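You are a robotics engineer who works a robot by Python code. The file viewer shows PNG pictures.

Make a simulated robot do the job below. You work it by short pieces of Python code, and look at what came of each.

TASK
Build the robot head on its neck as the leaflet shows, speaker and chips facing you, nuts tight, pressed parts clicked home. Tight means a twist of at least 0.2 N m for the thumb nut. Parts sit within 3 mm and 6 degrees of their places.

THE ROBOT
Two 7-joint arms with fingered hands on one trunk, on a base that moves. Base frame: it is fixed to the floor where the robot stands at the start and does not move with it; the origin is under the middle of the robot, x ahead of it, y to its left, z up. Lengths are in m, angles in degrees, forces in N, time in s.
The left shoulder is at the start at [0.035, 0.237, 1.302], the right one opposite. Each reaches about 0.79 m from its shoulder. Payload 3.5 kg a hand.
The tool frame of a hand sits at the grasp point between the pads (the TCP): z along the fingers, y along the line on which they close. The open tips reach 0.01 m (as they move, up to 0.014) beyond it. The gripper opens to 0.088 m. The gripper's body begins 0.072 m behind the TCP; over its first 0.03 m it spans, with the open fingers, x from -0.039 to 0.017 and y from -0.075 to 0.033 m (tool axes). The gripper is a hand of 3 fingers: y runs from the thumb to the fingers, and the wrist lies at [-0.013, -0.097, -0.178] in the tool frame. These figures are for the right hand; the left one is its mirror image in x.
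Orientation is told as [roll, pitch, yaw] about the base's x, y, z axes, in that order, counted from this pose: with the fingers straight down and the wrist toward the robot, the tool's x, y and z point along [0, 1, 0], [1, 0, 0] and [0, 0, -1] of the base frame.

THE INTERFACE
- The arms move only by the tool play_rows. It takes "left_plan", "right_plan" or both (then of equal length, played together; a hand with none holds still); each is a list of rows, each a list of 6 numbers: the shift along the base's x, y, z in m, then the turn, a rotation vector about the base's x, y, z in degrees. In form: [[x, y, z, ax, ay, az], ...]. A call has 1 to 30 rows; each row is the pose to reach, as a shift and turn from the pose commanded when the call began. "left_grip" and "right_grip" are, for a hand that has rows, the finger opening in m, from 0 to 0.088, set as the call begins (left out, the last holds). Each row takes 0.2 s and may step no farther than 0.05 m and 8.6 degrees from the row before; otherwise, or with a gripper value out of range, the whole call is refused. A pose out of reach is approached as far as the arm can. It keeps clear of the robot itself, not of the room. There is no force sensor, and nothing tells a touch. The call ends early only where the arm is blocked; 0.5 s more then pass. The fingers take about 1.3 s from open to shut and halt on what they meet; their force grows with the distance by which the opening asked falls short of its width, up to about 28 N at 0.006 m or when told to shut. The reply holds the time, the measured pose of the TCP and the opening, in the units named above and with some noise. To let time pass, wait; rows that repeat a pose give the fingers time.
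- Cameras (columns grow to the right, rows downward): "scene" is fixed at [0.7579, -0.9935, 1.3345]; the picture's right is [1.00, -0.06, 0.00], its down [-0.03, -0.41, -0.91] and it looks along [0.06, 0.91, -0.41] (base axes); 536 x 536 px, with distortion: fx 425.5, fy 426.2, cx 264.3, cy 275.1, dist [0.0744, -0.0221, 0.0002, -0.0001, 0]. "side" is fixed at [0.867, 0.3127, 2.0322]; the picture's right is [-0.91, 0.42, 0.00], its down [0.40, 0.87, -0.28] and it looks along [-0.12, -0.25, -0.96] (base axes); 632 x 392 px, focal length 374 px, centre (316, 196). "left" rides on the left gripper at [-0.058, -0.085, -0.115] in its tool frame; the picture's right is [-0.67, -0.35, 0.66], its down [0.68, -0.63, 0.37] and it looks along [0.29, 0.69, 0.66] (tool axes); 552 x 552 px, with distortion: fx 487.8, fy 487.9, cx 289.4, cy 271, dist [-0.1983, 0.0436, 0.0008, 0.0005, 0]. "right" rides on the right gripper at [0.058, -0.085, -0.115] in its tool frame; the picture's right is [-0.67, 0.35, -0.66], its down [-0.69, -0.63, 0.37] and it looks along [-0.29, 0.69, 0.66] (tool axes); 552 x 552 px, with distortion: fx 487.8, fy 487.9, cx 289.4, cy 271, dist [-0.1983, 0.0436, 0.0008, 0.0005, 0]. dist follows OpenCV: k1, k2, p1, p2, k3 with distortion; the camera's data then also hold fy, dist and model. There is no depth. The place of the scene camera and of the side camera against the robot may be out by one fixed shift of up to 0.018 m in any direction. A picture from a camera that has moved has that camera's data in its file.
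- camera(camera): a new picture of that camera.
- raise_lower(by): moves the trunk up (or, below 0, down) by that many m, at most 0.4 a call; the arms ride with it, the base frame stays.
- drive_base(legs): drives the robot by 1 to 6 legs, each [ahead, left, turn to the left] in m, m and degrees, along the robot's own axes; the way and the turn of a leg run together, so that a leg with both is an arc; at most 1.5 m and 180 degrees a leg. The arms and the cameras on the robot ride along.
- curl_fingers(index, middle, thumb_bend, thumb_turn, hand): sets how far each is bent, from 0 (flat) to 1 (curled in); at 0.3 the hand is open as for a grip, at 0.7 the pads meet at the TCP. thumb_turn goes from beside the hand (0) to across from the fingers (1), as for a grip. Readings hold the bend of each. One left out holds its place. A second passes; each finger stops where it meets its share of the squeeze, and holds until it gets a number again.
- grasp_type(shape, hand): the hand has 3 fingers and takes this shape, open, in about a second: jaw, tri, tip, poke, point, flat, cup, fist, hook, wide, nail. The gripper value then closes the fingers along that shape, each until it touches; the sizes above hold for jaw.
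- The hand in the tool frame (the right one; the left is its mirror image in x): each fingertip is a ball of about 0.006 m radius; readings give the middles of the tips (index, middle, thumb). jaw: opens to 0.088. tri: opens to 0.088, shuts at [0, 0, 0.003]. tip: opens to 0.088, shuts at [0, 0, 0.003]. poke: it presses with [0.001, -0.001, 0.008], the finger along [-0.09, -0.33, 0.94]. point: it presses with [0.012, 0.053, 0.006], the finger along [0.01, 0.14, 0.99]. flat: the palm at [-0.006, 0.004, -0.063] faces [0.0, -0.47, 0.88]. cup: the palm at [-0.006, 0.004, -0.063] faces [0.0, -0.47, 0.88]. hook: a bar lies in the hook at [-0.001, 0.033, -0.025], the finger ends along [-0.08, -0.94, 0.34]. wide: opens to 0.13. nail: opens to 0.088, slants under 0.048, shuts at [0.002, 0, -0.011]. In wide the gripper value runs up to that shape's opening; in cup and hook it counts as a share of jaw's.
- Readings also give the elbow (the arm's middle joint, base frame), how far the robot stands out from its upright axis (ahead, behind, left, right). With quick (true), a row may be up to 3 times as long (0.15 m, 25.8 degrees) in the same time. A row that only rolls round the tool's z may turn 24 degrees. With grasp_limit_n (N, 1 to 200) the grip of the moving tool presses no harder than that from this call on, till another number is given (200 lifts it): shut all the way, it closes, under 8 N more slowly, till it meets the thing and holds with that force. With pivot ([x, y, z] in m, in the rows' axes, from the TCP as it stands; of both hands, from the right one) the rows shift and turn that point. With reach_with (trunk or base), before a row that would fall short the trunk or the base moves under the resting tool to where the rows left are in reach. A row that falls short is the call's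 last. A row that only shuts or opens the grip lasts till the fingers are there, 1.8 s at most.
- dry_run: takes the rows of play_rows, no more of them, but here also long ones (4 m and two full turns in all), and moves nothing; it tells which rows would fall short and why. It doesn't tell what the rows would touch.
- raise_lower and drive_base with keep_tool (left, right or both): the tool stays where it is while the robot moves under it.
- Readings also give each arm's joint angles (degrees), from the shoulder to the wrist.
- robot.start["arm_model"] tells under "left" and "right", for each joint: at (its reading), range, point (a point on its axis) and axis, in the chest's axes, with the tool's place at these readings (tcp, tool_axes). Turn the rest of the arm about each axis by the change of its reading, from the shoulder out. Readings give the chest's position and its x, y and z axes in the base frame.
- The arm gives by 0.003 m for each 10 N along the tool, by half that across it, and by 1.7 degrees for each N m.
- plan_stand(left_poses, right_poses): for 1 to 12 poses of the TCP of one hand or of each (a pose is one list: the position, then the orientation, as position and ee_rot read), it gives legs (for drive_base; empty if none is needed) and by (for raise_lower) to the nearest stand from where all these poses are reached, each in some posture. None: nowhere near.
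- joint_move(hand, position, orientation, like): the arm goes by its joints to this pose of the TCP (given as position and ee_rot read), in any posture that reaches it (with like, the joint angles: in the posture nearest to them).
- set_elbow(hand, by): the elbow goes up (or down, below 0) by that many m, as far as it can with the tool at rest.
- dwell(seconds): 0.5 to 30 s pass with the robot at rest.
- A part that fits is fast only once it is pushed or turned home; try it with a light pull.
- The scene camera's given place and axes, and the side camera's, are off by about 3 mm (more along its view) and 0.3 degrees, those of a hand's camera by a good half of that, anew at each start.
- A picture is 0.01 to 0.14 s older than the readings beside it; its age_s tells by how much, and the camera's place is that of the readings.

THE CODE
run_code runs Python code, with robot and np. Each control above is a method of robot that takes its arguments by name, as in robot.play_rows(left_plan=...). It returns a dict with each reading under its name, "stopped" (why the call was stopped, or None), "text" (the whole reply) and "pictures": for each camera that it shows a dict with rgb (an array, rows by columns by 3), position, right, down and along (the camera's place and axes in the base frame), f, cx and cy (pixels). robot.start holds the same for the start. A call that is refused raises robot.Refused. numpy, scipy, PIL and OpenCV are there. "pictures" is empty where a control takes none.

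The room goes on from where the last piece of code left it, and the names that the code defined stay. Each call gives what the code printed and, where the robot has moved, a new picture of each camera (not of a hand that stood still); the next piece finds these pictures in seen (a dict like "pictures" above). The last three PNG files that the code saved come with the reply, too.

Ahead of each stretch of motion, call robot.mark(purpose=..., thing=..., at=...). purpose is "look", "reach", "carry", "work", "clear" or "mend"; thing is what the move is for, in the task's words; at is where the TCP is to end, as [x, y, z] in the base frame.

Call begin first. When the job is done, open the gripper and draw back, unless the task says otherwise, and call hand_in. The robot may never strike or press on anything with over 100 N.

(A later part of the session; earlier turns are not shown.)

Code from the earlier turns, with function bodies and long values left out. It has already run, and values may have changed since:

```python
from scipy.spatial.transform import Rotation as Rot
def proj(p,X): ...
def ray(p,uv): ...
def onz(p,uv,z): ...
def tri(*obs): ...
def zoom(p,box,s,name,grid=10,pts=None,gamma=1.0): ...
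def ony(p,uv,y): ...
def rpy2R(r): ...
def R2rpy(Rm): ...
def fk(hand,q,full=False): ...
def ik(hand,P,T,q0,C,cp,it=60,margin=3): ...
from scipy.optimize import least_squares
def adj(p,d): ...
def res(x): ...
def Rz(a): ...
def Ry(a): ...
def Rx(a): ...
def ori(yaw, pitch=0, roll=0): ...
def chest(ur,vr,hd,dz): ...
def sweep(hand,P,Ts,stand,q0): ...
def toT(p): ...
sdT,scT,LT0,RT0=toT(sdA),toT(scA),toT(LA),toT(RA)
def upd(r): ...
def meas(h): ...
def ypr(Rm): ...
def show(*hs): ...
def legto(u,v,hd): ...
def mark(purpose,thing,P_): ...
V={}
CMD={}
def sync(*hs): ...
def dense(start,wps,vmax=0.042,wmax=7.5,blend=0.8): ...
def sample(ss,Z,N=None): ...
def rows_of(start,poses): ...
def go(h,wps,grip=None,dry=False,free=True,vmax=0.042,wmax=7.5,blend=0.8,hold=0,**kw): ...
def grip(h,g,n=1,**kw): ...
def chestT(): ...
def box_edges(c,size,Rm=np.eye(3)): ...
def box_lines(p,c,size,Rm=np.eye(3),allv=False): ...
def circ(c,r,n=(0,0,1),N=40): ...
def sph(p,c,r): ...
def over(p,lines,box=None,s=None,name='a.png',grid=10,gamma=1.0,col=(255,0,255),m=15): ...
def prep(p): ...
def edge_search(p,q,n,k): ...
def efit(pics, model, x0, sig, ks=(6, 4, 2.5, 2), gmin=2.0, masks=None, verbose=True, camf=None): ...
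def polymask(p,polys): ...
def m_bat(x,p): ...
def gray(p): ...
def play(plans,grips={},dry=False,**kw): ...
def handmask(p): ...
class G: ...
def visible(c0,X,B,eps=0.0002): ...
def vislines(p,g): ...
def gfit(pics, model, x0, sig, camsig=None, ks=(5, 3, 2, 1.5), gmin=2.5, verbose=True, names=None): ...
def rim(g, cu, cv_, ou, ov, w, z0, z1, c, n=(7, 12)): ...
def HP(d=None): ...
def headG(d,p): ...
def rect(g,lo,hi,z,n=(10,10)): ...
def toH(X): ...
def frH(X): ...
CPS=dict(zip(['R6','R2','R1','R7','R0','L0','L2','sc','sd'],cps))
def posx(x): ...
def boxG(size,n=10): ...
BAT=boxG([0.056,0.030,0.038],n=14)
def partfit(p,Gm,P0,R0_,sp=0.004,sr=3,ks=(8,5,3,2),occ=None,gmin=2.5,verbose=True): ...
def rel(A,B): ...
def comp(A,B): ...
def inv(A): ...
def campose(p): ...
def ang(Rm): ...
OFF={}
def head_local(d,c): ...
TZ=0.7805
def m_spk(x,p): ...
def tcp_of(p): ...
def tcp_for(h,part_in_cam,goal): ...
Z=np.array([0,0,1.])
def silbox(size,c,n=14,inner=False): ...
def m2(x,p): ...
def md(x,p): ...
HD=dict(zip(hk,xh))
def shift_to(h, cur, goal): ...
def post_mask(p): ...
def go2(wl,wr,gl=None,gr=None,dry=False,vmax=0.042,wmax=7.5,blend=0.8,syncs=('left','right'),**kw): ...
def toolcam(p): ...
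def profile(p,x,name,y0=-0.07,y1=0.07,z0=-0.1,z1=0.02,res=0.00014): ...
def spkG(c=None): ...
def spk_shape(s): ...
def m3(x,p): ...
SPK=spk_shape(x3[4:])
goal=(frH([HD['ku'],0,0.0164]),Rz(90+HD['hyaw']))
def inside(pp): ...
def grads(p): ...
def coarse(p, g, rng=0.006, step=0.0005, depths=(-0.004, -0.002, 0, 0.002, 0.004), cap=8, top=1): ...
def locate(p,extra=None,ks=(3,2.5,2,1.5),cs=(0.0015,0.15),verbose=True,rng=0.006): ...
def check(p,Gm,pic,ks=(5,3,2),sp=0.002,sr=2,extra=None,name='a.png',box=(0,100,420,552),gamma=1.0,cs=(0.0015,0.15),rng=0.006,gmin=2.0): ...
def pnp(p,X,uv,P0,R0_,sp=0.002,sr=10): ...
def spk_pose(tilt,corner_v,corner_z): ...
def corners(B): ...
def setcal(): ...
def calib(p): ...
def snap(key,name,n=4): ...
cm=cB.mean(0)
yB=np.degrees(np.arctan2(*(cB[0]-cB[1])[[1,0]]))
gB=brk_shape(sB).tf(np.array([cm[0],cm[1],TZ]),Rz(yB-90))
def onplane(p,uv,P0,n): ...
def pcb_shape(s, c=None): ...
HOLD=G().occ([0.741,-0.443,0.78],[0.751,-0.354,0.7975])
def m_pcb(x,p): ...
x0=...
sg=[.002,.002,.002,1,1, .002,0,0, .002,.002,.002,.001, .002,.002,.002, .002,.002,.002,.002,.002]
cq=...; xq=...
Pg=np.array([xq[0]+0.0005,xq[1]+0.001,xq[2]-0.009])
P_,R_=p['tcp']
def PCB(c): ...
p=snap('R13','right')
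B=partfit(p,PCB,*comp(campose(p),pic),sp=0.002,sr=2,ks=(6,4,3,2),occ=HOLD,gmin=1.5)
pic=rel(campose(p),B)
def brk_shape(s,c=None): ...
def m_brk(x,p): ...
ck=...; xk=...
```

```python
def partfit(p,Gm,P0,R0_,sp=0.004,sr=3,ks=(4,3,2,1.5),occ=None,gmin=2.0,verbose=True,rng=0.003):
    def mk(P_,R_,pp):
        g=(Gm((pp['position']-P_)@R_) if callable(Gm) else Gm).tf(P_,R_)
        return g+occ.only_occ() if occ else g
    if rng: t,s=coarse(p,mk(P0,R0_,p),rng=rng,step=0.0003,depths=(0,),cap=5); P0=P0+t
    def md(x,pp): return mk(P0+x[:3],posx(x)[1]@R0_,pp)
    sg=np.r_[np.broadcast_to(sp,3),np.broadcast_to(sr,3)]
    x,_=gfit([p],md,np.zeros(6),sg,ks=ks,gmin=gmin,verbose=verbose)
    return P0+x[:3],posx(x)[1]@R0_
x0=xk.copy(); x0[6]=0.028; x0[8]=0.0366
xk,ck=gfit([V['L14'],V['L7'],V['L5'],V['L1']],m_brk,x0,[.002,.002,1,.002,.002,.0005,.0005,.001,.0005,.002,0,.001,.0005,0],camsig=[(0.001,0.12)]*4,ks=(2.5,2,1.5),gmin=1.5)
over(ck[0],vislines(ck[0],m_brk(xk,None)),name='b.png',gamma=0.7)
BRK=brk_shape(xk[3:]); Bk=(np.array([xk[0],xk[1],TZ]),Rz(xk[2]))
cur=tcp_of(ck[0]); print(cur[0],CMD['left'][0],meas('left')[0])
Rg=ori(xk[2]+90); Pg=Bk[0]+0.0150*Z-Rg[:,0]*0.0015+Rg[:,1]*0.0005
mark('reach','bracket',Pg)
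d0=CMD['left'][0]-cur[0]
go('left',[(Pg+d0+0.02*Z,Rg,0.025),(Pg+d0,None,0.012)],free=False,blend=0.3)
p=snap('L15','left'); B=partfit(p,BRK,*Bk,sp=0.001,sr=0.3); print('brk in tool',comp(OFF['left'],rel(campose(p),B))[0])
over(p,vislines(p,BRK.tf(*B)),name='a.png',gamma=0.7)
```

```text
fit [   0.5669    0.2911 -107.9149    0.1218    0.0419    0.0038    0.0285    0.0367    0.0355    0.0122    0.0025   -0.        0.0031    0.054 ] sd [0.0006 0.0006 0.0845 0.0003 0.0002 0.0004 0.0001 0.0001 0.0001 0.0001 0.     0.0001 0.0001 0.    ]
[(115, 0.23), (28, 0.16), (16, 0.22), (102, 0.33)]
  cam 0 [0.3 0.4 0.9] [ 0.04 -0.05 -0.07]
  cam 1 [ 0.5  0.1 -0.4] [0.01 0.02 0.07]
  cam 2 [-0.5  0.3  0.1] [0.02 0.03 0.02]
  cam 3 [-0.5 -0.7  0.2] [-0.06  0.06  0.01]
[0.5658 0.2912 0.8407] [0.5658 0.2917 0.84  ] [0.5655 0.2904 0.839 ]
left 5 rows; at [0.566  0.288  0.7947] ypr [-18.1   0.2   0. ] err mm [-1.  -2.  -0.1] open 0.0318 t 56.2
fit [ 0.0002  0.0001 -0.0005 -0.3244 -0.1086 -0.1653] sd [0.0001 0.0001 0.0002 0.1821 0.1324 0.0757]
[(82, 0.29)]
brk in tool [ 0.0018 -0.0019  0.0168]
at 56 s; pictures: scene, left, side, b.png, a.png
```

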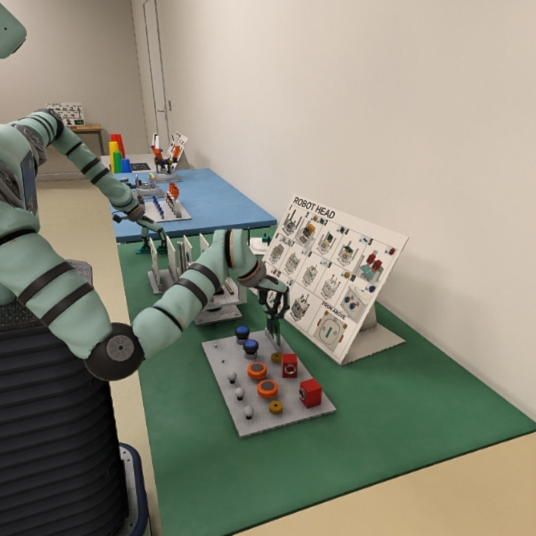

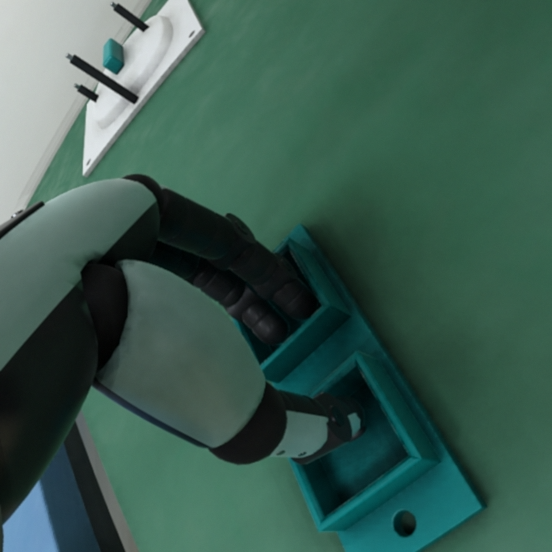

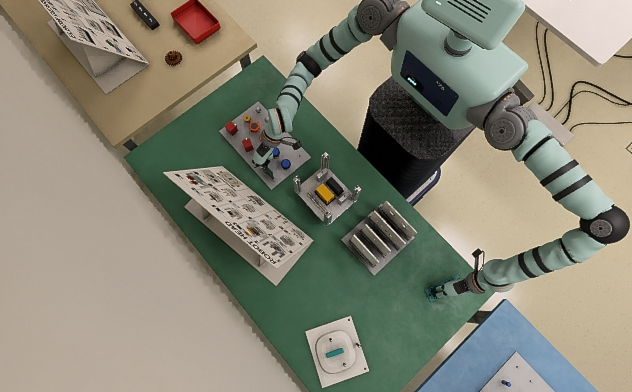

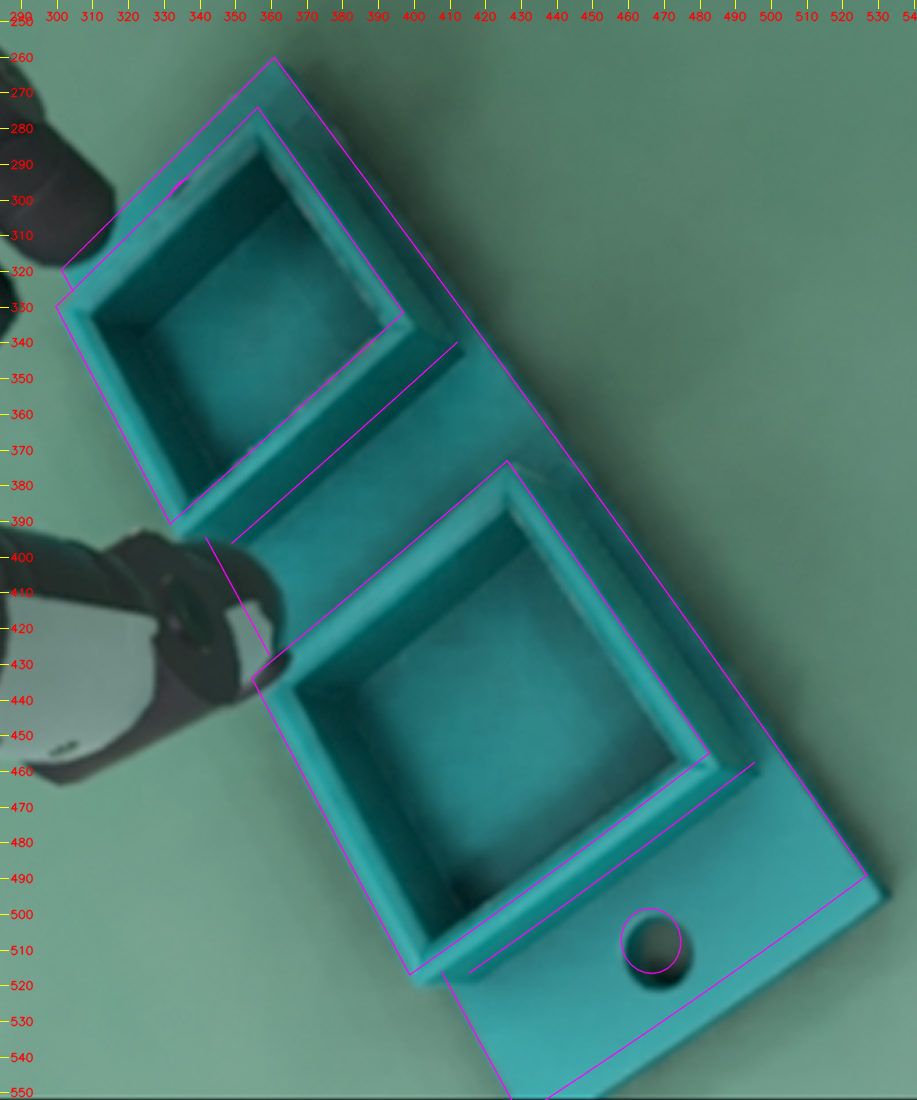

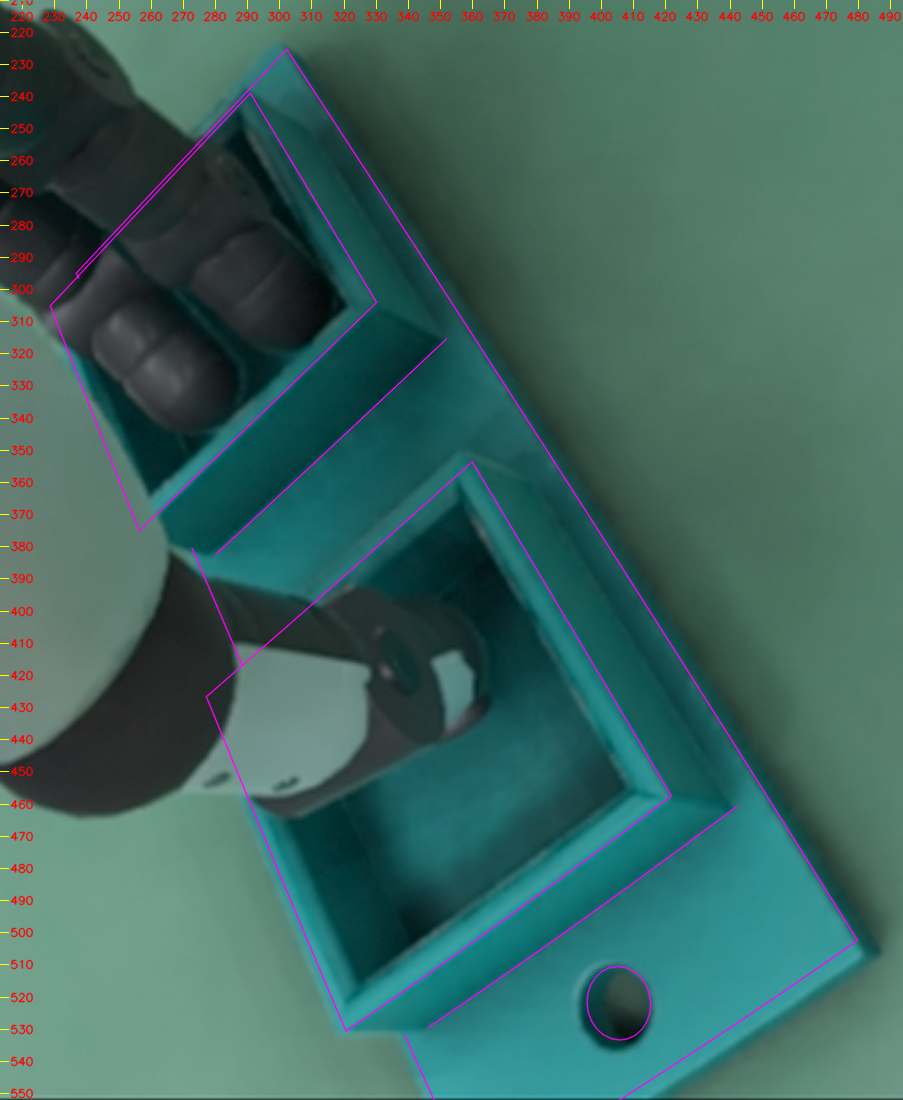

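```python
grip('left',0.0,n=2,grasp_limit_n=18)
p16=snap('L16','left')
def brk_shape(s,c=None):
    Lh,W,t,pv_,pa,pb,ph_,w,zi,hr,hv_=s; g=G()
    rect(g,(-W/2,-Lh/2),(W/2,Lh/2),t,(12,26)); g.occ([-W/2,-Lh/2,0],[W/2,Lh/2,t])
    for a in(-1,1):
        rect(g,(-pa/2,a*pv_-pb/2),(pa/2,a*pv_+pb/2),t+zi,(8,8))
        for i in(-1,1):
            g.occ([i*(pa/2+w),a*pv_-pb/2-w,t],[i*(pa/2+0.0008),a*pv_+pb/2+w,t+zi]); g.occ([-pa/2-w,a*pv_+i*(pb/2+w),t],[pa/2+w,a*pv_+i*(pb/2+0.0008),t+zi])
            g.line([-pa/2-w,a*pv_+i*(pb/2+w),t],[pa/2+w,a*pv_+i*(pb/2+w),t],n=8)
        g.poly(circ([0,a*hv_,t],hr,N=24))
    return g
x0=[0.5661,0.2910,-107.85,0.1237,0.0415,0.004,0.028,0.0315,0.0315,0.012,0.0026,0.0108,0.0034,0.054]
pL=V['L15']; B=partfit(pL,brk_shape(x0[3:]),np.array([x0[0],x0[1],TZ]),Rz(x0[2]),sp=0.001,sr=0.3); pL=adj(pL,np.r_[np.array([x0[0],x0[1],TZ])-B[0],0,0,0])
xk,ck=gfit([adj(V['L14'],np.r_[0.001,0,0,0,0,0]),pL,V['L1']],m_brk,x0,[.002,.002,1,.001,.001,.0003,.001,.001,.001,0,.001,.001,.0005,0],camsig=[(0.001,0.12)]*3,ks=(4,3,2,1.5),gmin=1.5)
over(ck[0],vislines(ck[0],m_brk(xk,None)),name='b.png',gamma=0.7); over(ck[1],vislines(ck[1],m_brk(xk,None)),name='a.png',gamma=0.7)
BRK=brk_shape(xk[3:]); Bk=(np.array([xk[0],xk[1],TZ]),Rz(xk[2])); kic=rel(campose(ck[1]),Bk); print(comp(OFF['left'],kic)[0])
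B=partfit(p16,BRK,*comp(campose(p16),kic),sp=0.001,sr=2,rng=0.004); kic=rel(campose(p16),B); print(comp(OFF['left'],kic)[0],ang(B[1]))
over(p16,vislines(p16,BRK.tf(*B)),name='c.png',gamma=0.7)
```

```text
left open 0.0213 at [0.5675 0.2879 0.7959] ypr [-18.1   0.1   0. ] tips [[-0.0055, 0.0138, 0.0037], [0.0093, 0.0127, 0.0038], [0.0004, -0.0229, 0.0006]] t 57.1
fit [-0.001  -0.0004  0.0017  0.2513  0.1764 -0.1056] sd [0.0001 0.0001 0.0001 0.173  0.1484 0.0758]
[(94, 0.19)]
fit [   0.5661    0.2909 -107.8792    0.1238    0.0422    0.0039    0.028     0.0304    0.0306    0.012     0.0029    0.0113    0.0034    0.054 ] sd [0.0006 0.0007 0.0921 0.0001 0.0001 0.0003 0.     0.0001 0.0001 0.     0.0001 0.0001 0.     0.    ]
[(151, 0.14), (98, 0.15), (100, 0.27)]
  cam 0 [ 0.2 -0.2  0.5] [ 0.02  0.02 -0.01]
  cam 1 [-0.4 -0.5  0.6] [-0.    0.02  0.01]
  cam 2 [ 0.2  0.7 -0.3] [ 0.05  0.02 -0.01]
[ 0.0013 -0.0026  0.0147]
fit [-0.0001  0.0001  0.0007  0.1059  0.0745 -0.3062] sd [0.0001 0.0001 0.0001 0.2092 0.1443 0.0709]
[(94, 0.15)]
[ 0.0015 -0.0052  0.0153] [-108.17    0.07    0.04]
at 57 s; pictures: scene, left, side, b.png, a.png, c.png
```

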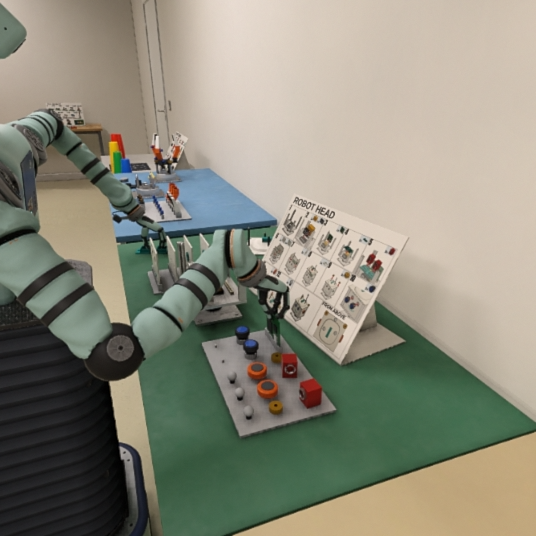

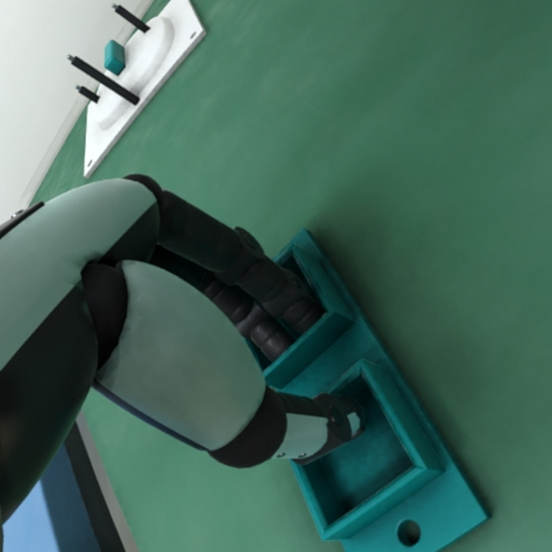

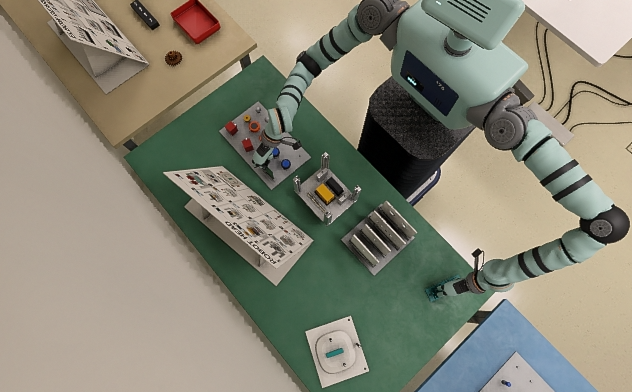

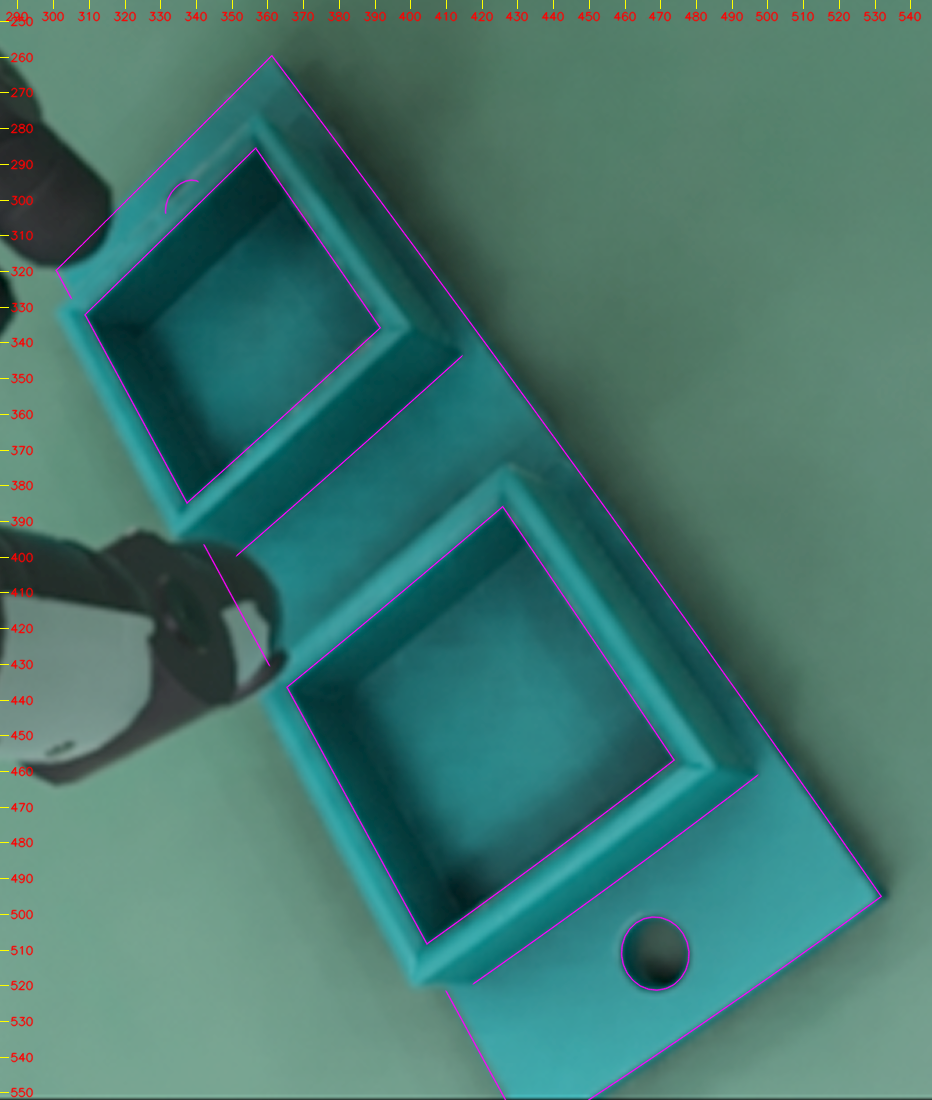

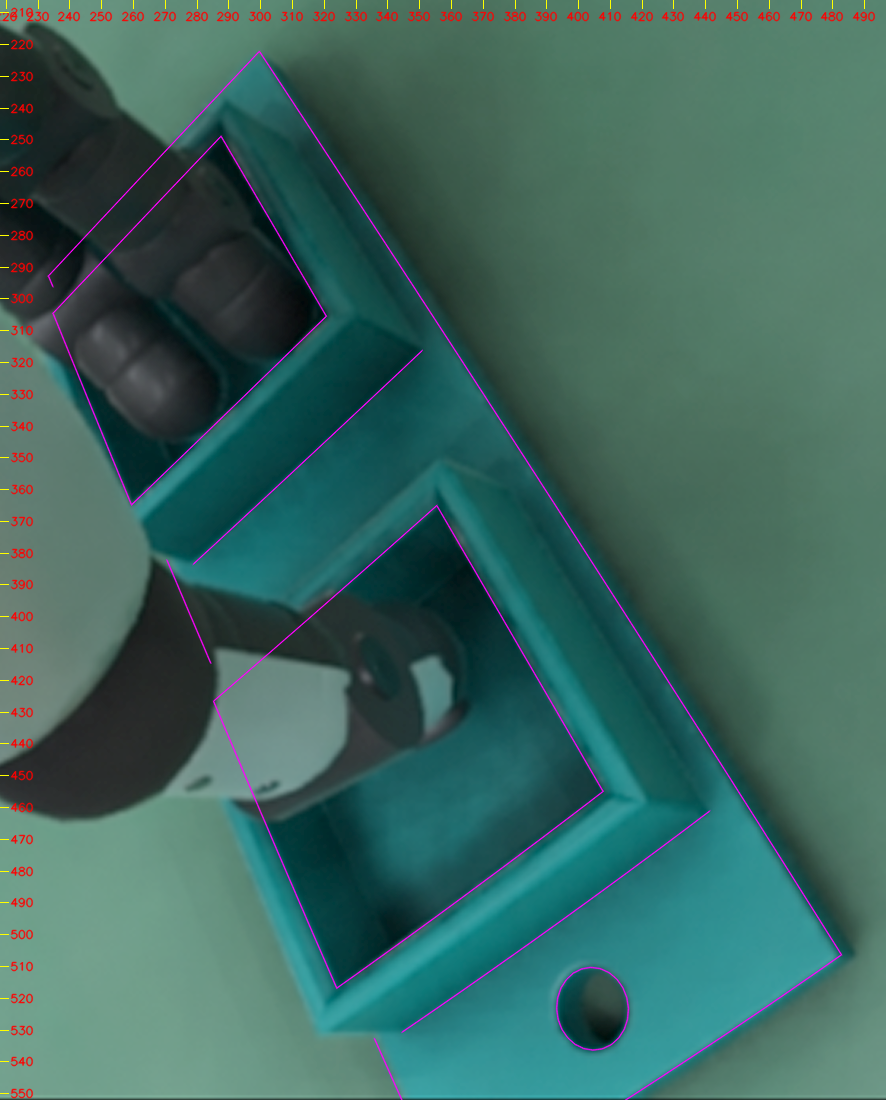

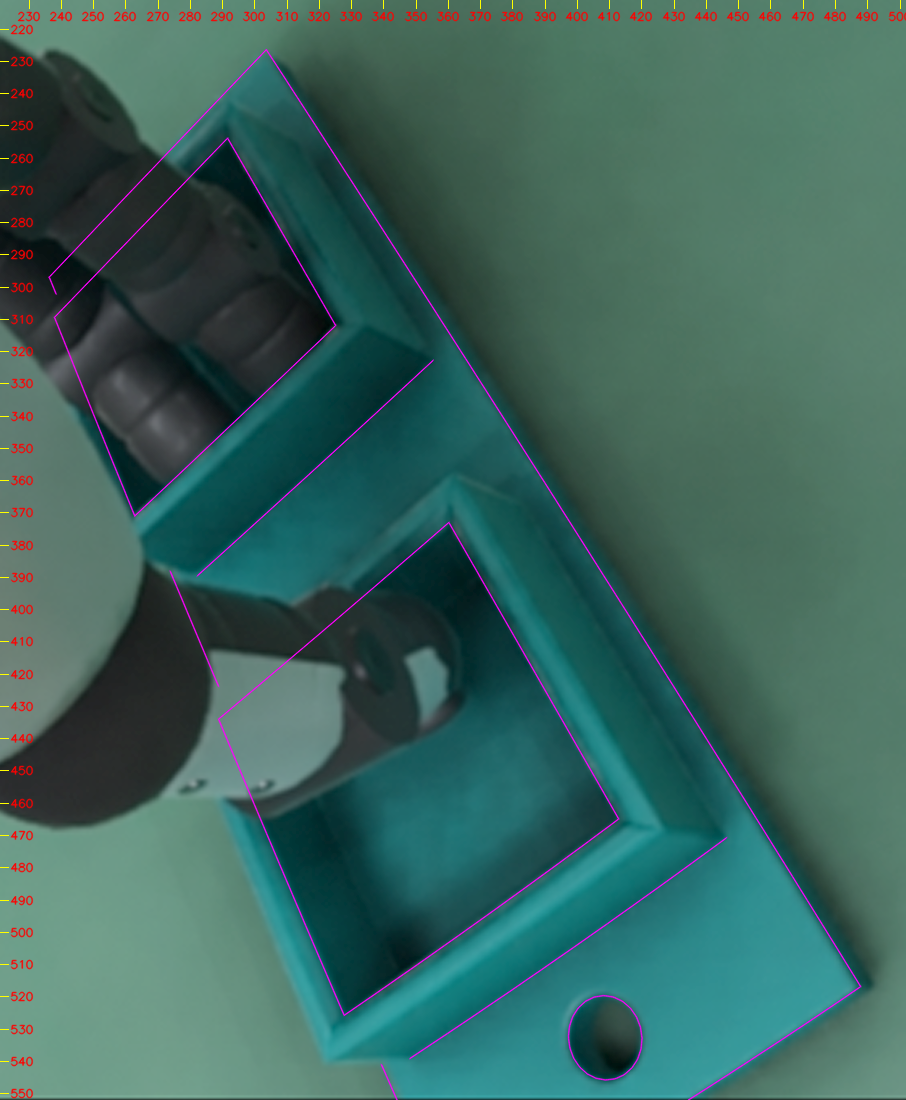

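```python
def pcb_shape(s,c=None):
    W,Hh,t,c1y,c1z,c1s,c1t,c2y,c2z,c2s,c3y,c3z,c3w,c3h,c3t=s; g=G()
    if c is None: c=np.array([-1,0,1.])
    cen=np.array([0,0,-Hh/2]); g=silbox([t,W,Hh],c-cen,n=18).tf(cen,np.eye(3))
    g.line([-t/2,-W/2,0],[-t/2,W/2,0],n=16)
    for y_,z_,w_,h_,t_ in((c1y,c1z,c1s,c1s,c1t),(c2y,c2z,c2s,c2s,c1t),(c3y,c3z,c3w,c3h,c3t)):
        cen=np.array([-t/2-t_/2,y_,z_]); g=g+silbox([t_,w_,h_],c-cen,n=7).tf(cen,np.eye(3))
    return g
p=V['R13']; B=comp(campose(p),pic); B=partfit(p,PCB,B[0]+[-0.001,0,-0.0005],B[1],sp=0.001,sr=1,occ=G().occ([B[0][0]-0.007,-0.45,0.78],[B[0][0]+0.005,-0.35,0.799]),gmin=1.2); pic=rel(campose(p),B); print('pcb in tool',comp(OFF['right'],pic)[0],ang(B[1]))
over(p,vislines(p,PCB((p['position']-B[0])@B[1]).tf(*B)),name='a.png',gamma=0.7)
goalP=(frH([HD['lu'],0,0.079]),Rz(HD['hyaw']))
Tg=tcp_for('right',pic,goalP); print(Tg[0],ypr(Tg[1]))
mark('carry','circuit board',Tg[0])
PR=CMD['right'][0]; PL=CMD['left'][0]; PARKL=frH([0.06,0.175,0.15])
go2([(PL+0.05*Z,None,0.025),([0.60,0.24,0.95],ori(-35)),(PARKL,ori(-90))],
    [(PR+0.025*Z,None,0.015),([0.735,-0.39,1.0],None),([0.72,-0.33,1.055],Tg[1]),([Tg[0][0],Tg[0][1],1.05],None),(Tg[0]+0.024*Z,None,0.035)],syncs=(),blend=0.5)
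pr=snap('R14','right'); pl=snap('L17','left')
```

```text
fit [ 0.      0.0001  0.0002  0.0349 -0.0819 -0.0125] sd [0.0003 0.0001 0.0004 0.1169 0.1824 0.201 ]
[(63, 0.16)]
pcb in tool [-0.0019 -0.0024 -0.0089] [1.09 0.28 0.97]
[ 0.7014 -0.1877  0.9076] [-0.8887 -0.2923 -0.9409]
15 rows
left [ 0.7139 -0.016   0.9873] ypr [-90.    0.1   0. ] open 0.0158 q [85.8, 63.3, -78.3, 87.3, 146.1, -70.6, -40.1] elb [0.491 0.246 1.203]
right [ 0.7012 -0.1843  0.9346] ypr [-0.9 -0.4 -1.1] open 0.0002 q [63.2, 22.5, -51.5, 102.8, 68.5, -125.4, 114.3] elb [ 0.525 -0.458  1.032]
t 60.6 base [ 0.1955 -0.1846] 0.6 chest [ 0.2057 -0.1826  1.1704]
at 61 s; pictures: scene, right, left, side, a.png
```

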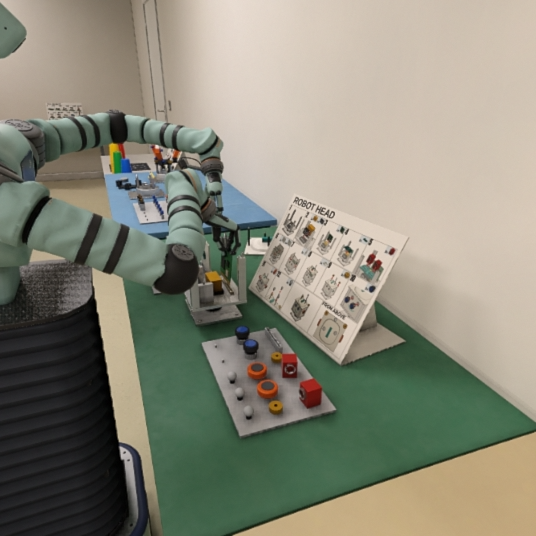

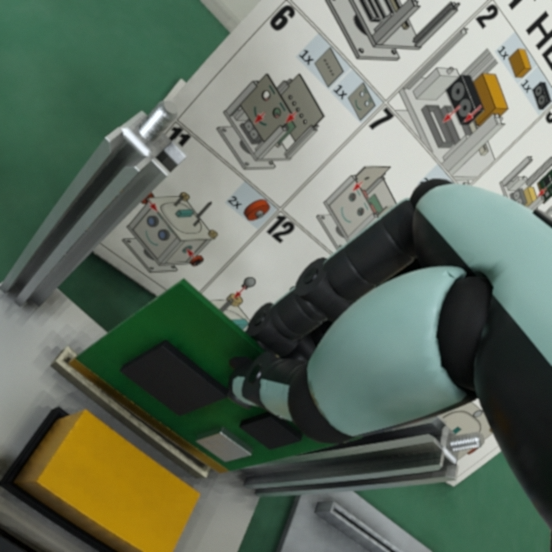

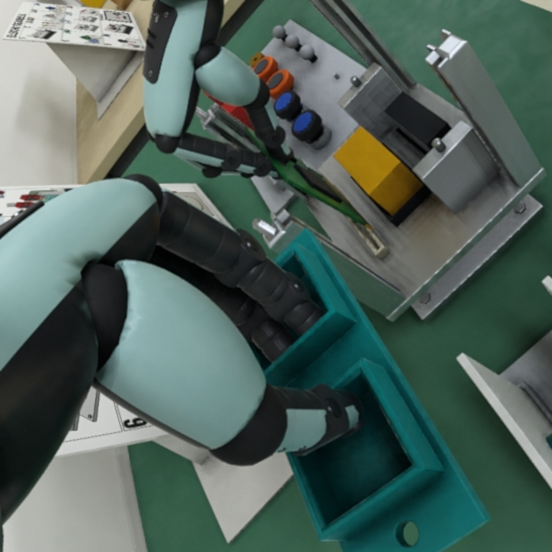

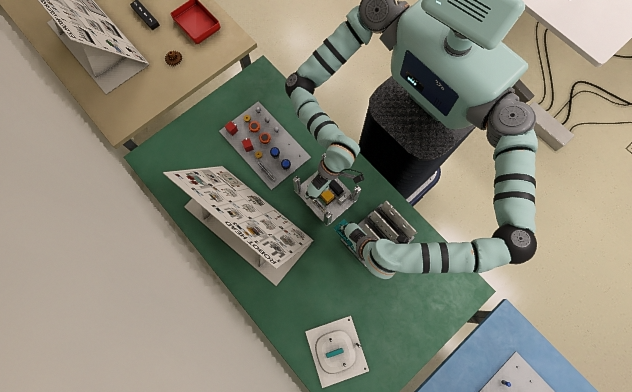

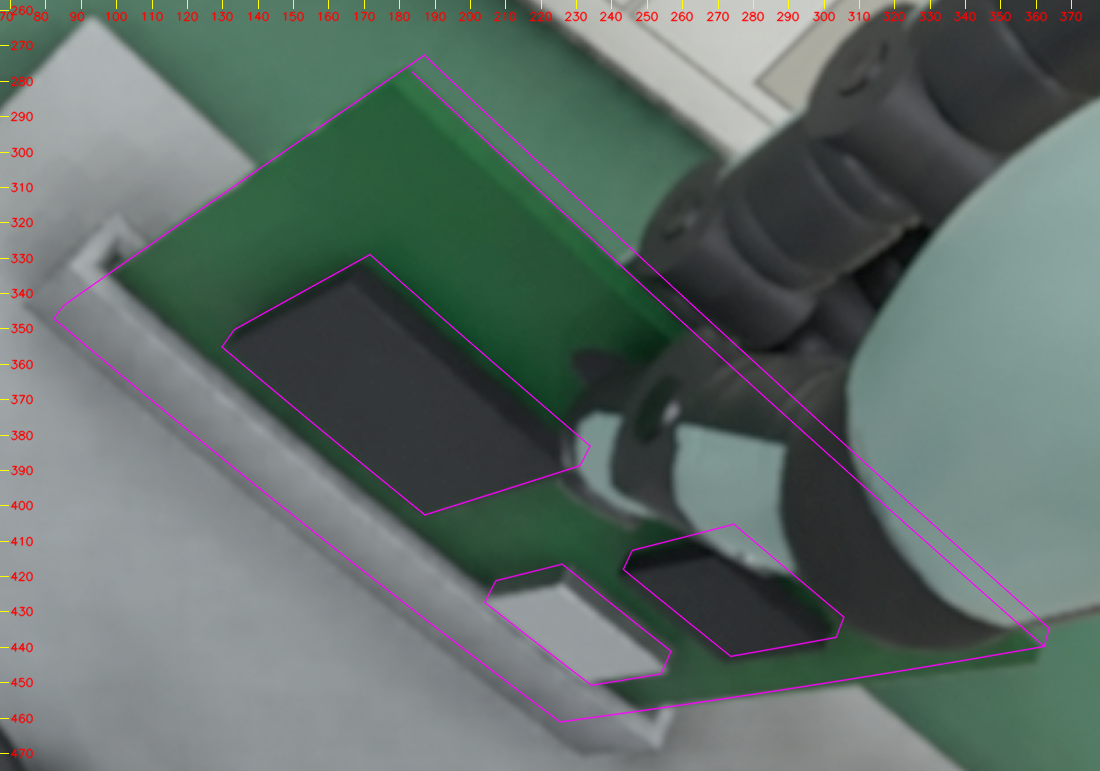

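```python
zoom(pr,(40,260,380,500),3.6,'a.png',gamma=0.7)
zoom(pl,(240,130,410,280),7,'b.png',gamma=0.7)
zoom(pr,(45,335,125,405),12,'c.png',gamma=0.7,grid=5)
```

```text
at 61 s; pictures: a.png, b.png, c.png
```

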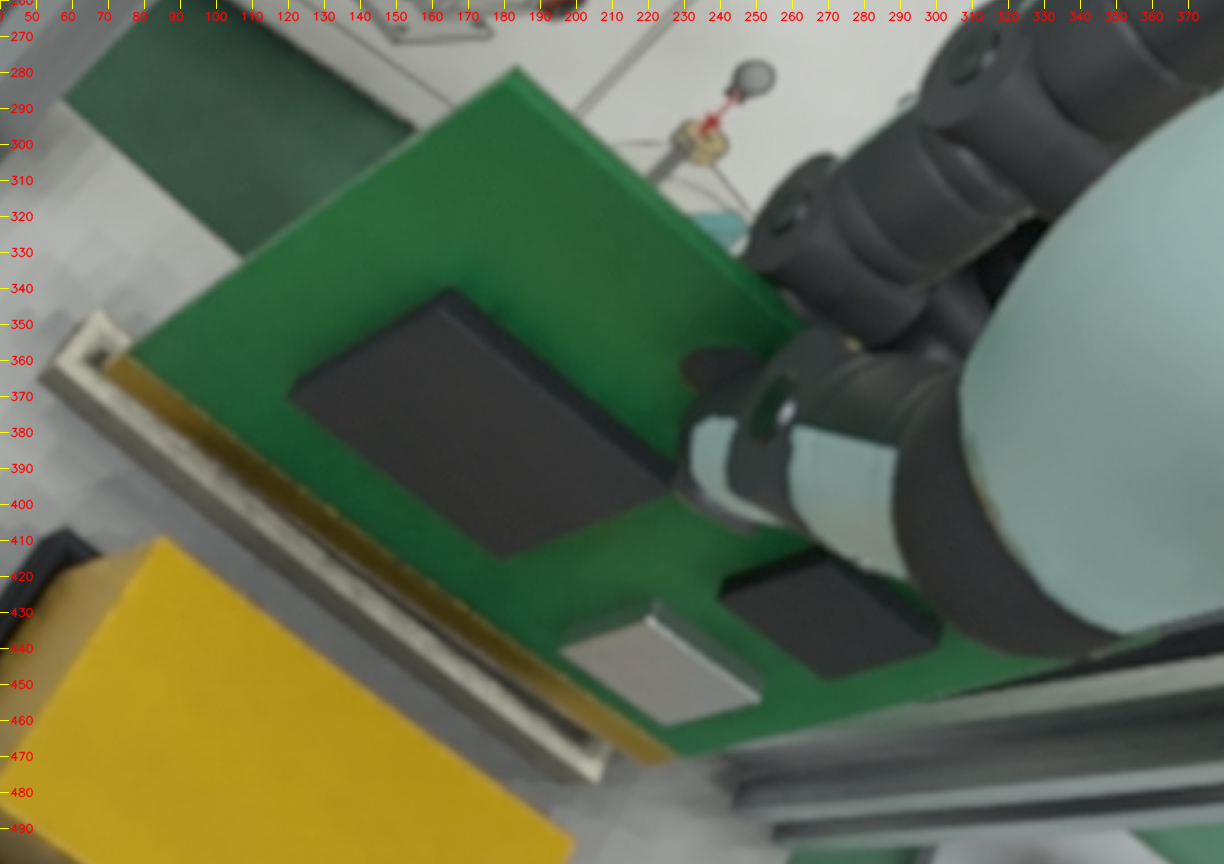

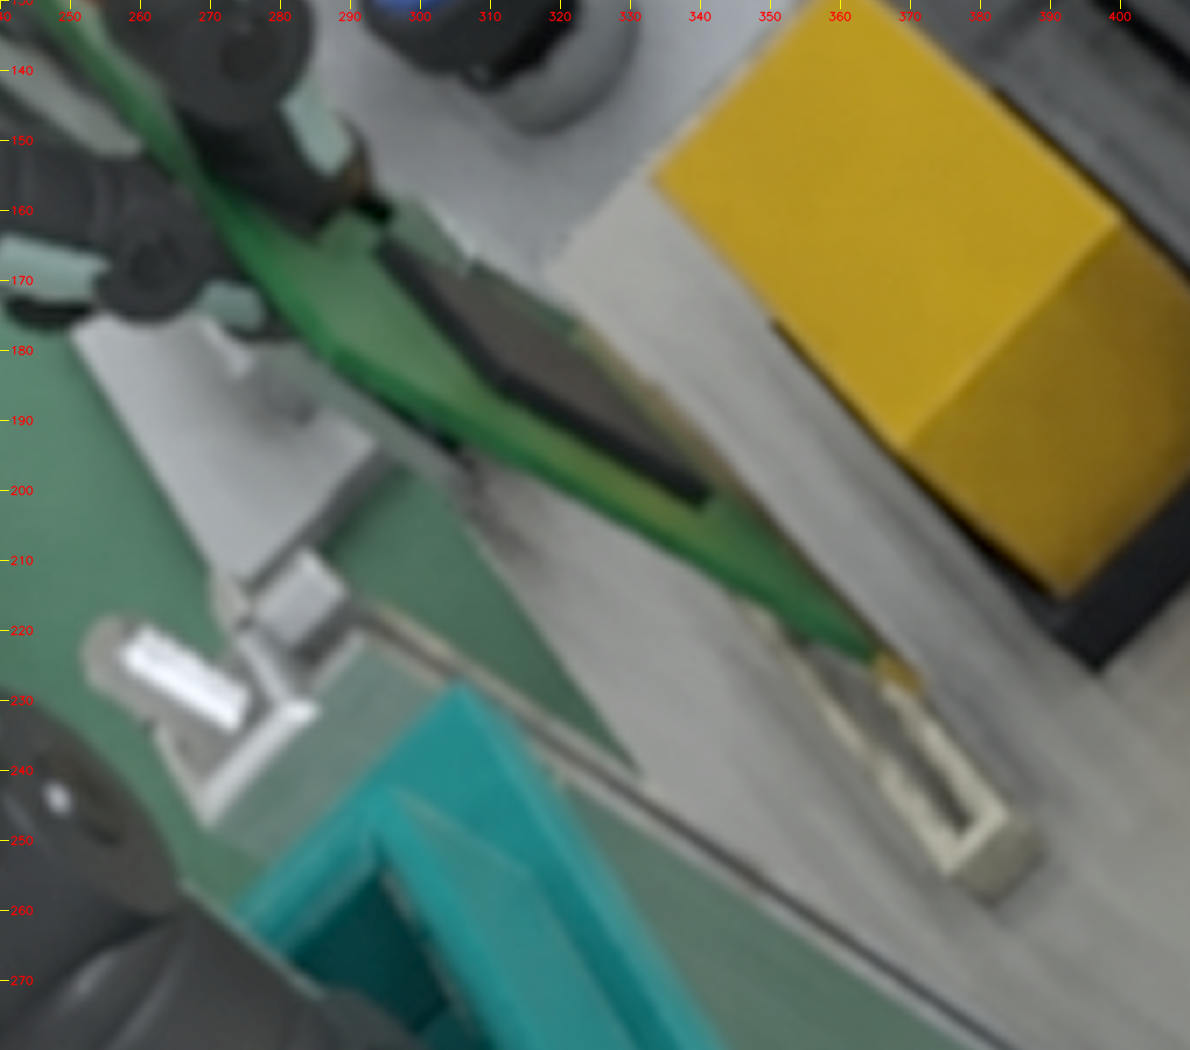

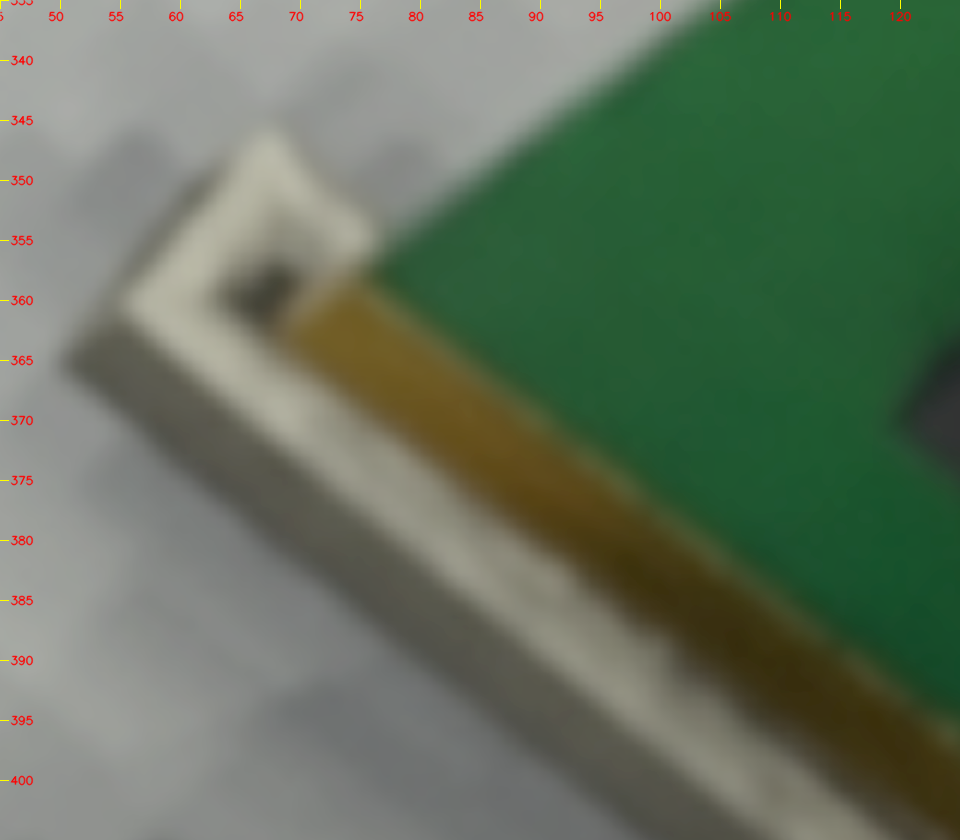

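```python
INSIDE=[BAT.tf(frH([HD['bu'],0,0.019]),Rz(90+HD['hyaw'])),SPK.tf(*goal).only_occ()]
def brkocc(pp): return BRK.tf(*comp(campose(pp),kic)).only_occ()
Bp=comp(campose(pr),pic)
pcbocc=G().occ([-0.006,-0.042,-0.08],[0.002,0.042,0]).tf(*Bp)
pl['mask']=polymask(pl,[[(130,0),(240,0),(300,130),(330,170),(280,185),(140,160)],[(300,222),(495,515),(440,552),(330,552),(250,350)]])
prc=locate(pr,lambda pp:inside(pp)+pcbocc); plc=locate(pl,lambda pp:inside(pp)+pcbocc)
for nm,o in(('TLf',((179,283),(288,179.5))),('BLf',((68,363),(372,227.5))),('BRf',((220,472.5),(324,175))),('slot FL',((55,360.3),(383.7,247))),('slot BL',((67.5,346),(375,255)))):
    X,e=tri((prc,o[0]),(plc,o[1])); print(nm,toH(X),e)
over(prc,vislines(prc,headG(HD,prc)+inside(0)+pcbocc),name='a.png',box=(0,90,500,552)); over(plc,vislines(plc,headG(HD,plc)+inside(0)+pcbocc),name='b.png',box=(190,0,552,330))
```

```text
cam shift [ 2.4  0.4 -0.2] in tool [0.5 2.4 0.2] rot [-0.4  -0.   -0.12] score 0.91
cam shift [ 0.2 -0.5  1. ] in tool [ 0.2  0.5 -1. ] rot [-0.17  0.17  0.02] score 0.89
TLf [0.0416 0.0409 0.1046] [[1.1, -0.6], [0.6, -0.1]]
BLf [0.0341 0.0413 0.0287] [[0.2, -0.2], [0.2, -0.1]]
BRf [ 0.0379 -0.04    0.0239] [[-1.5, 1.0], [-1.0, 0.2]]
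slot FL [0.0391 0.0436 0.0089] [[0.5, -0.4], [0.4, -0.1]]
slot BL [0.0474 0.0433 0.009 ] [[0.4, -0.3], [0.3, -0.1]]
at 61 s; pictures: a.png, b.png
```

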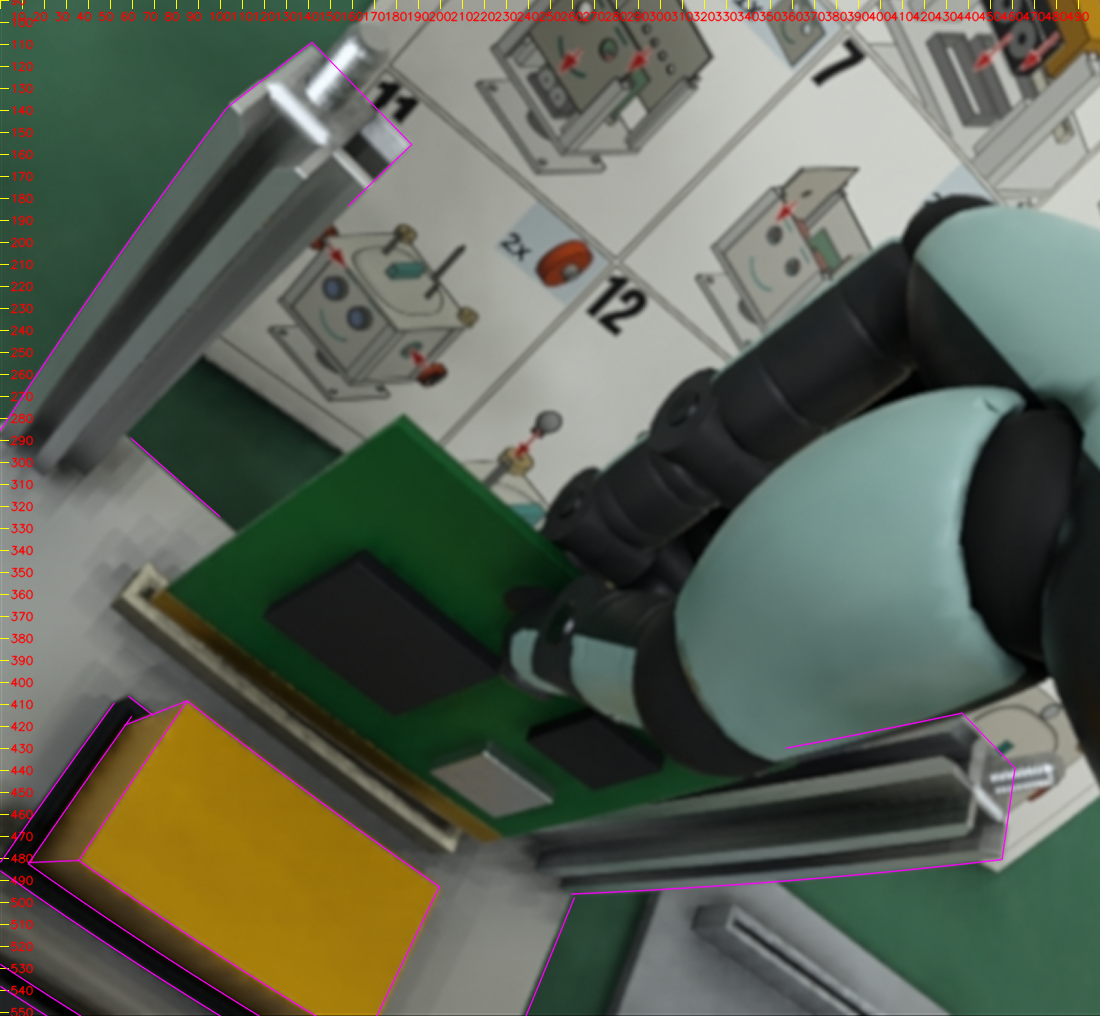

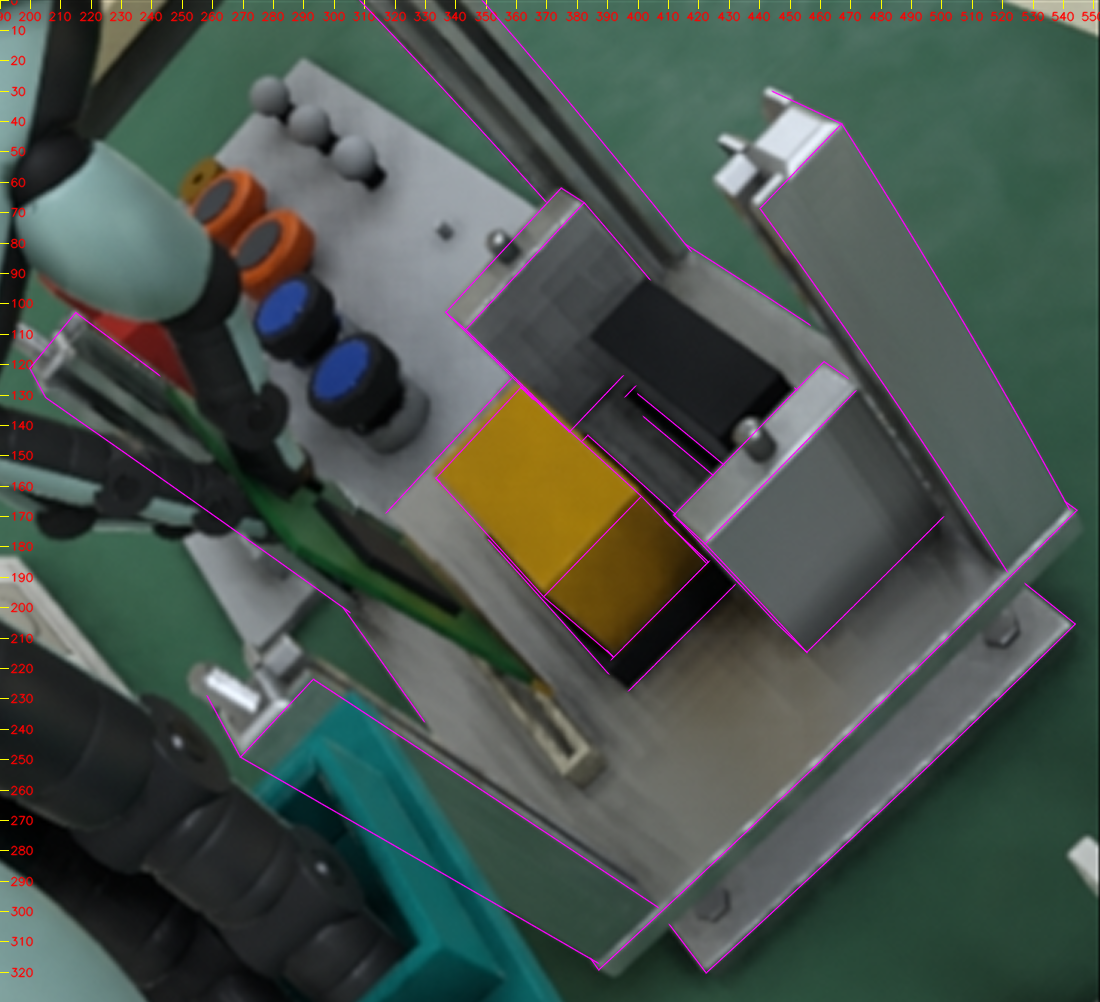

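```python
sP=xq[5:].copy(); sP[1]=0.0762; sP[0]=0.080
W_,H_,t_=sP[:3]
def pnp2(obs,P0,R0_,sp=0.003,sr=8):
    def f(y):
        Rm=Rot.from_rotvec(y[3:]*sr,degrees=True).as_matrix()@R0_
        return np.concatenate([((proj(p,np.array(X)@Rm.T+P0+y[:3]*sp)-np.array(uv))/0.7).ravel() for p,X,uv in obs]+[y])
    s=least_squares(f,np.zeros(6),loss='soft_l1'); y=s.x; print('pnp res',(s.fun[:-6]*0.7).round(1))
    return P0+y[:3]*sp,Rot.from_rotvec(y[3:]*sr,degrees=True).as_matrix()@R0_
X=[[-t_/2,W_/2,0],[-t_/2,W_/2,-H_],[-t_/2,-W_/2,-H_]]
B=pnp2([(prc,X,[(179,283),(68,363),(220,472.5)]),(plc,X[:2],[(288,179.5),(372,227.5)])],frH([0.043,0.001,0.104]),Ry(5))
def m4(x,p):
    P_=B[0]+x[:3];R_=posx(x)[1]@B[1]; return pcb_shape(x[6:],(p['position']-P_)@R_).tf(P_,R_)
plc['mask']=polymask(pl,[[(130,0),(240,0),(300,130),(295,168),(270,160),(255,150),(140,160)],[(300,222),(495,515),(440,552),(330,552),(250,350)]])
x4,_=gfit([prc,plc],m4,np.r_[np.zeros(6),sP],np.r_[[0.001]*3,[1]*3,0.0005,0.001,0.0002,[0.001]*12],ks=(3,2,1.5),gmin=1.5)
B=(B[0]+x4[:3],posx(x4)[1]@B[1]); sP=x4[6:]; W_,H_,t_=sP[:3]
def PCB(c): return pcb_shape(sP,c)
def pcb_report(B):
    print('top',toH(B[0]),'ang',ang(HP()[1].T@B[1]),'BL',toH(B[0]+B[1]@[0,W_/2,-H_]),'BR',toH(B[0]+B[1]@[0,-W_/2,-H_]))
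pcb_report(B); pic=rel(campose(prc),B); print(comp(OFF['right'],pic)[0])
def PG(p,B): return PCB((p['position']-B[0])@B[1]).tf(*B)
over(prc,vislines(prc,PG(prc,B)),name='a.png',gamma=0.7); over(plc,vislines(plc,PG(plc,B)),name='b.png',gamma=0.7)
```

```text
pnp res [ 0.4 -0.  -0.3 -0.3  0.5  0.2  1.1 -0.   0.4  0.2]
fit [-0.0001  0.      0.0004  0.3596  0.2034  0.2219  0.0798  0.0755  0.002   0.014  -0.0378  0.0275  0.0029 -0.0221 -0.0258  0.0158 -0.0226 -0.0519
  0.0168  0.015   0.0023] sd [0.0001 0.0002 0.0002 0.0979 0.114  0.1219 0.0002 0.0002 0.0001 0.0001 0.0001 0.0001 0.0001 0.001  0.001  0.001  0.0002 0.0002 0.0003 0.0003 0.0002]
[(111, 0.12), (103, 0.21)]
top [0.044  0.001  0.1043] ang [2.62 5.77 0.96] BL [0.0346 0.0418 0.0298] BR [ 0.0381 -0.0379  0.0285]
[-0.0022 -0.0031 -0.0087]
at 61 s; pictures: a.png, b.png
```

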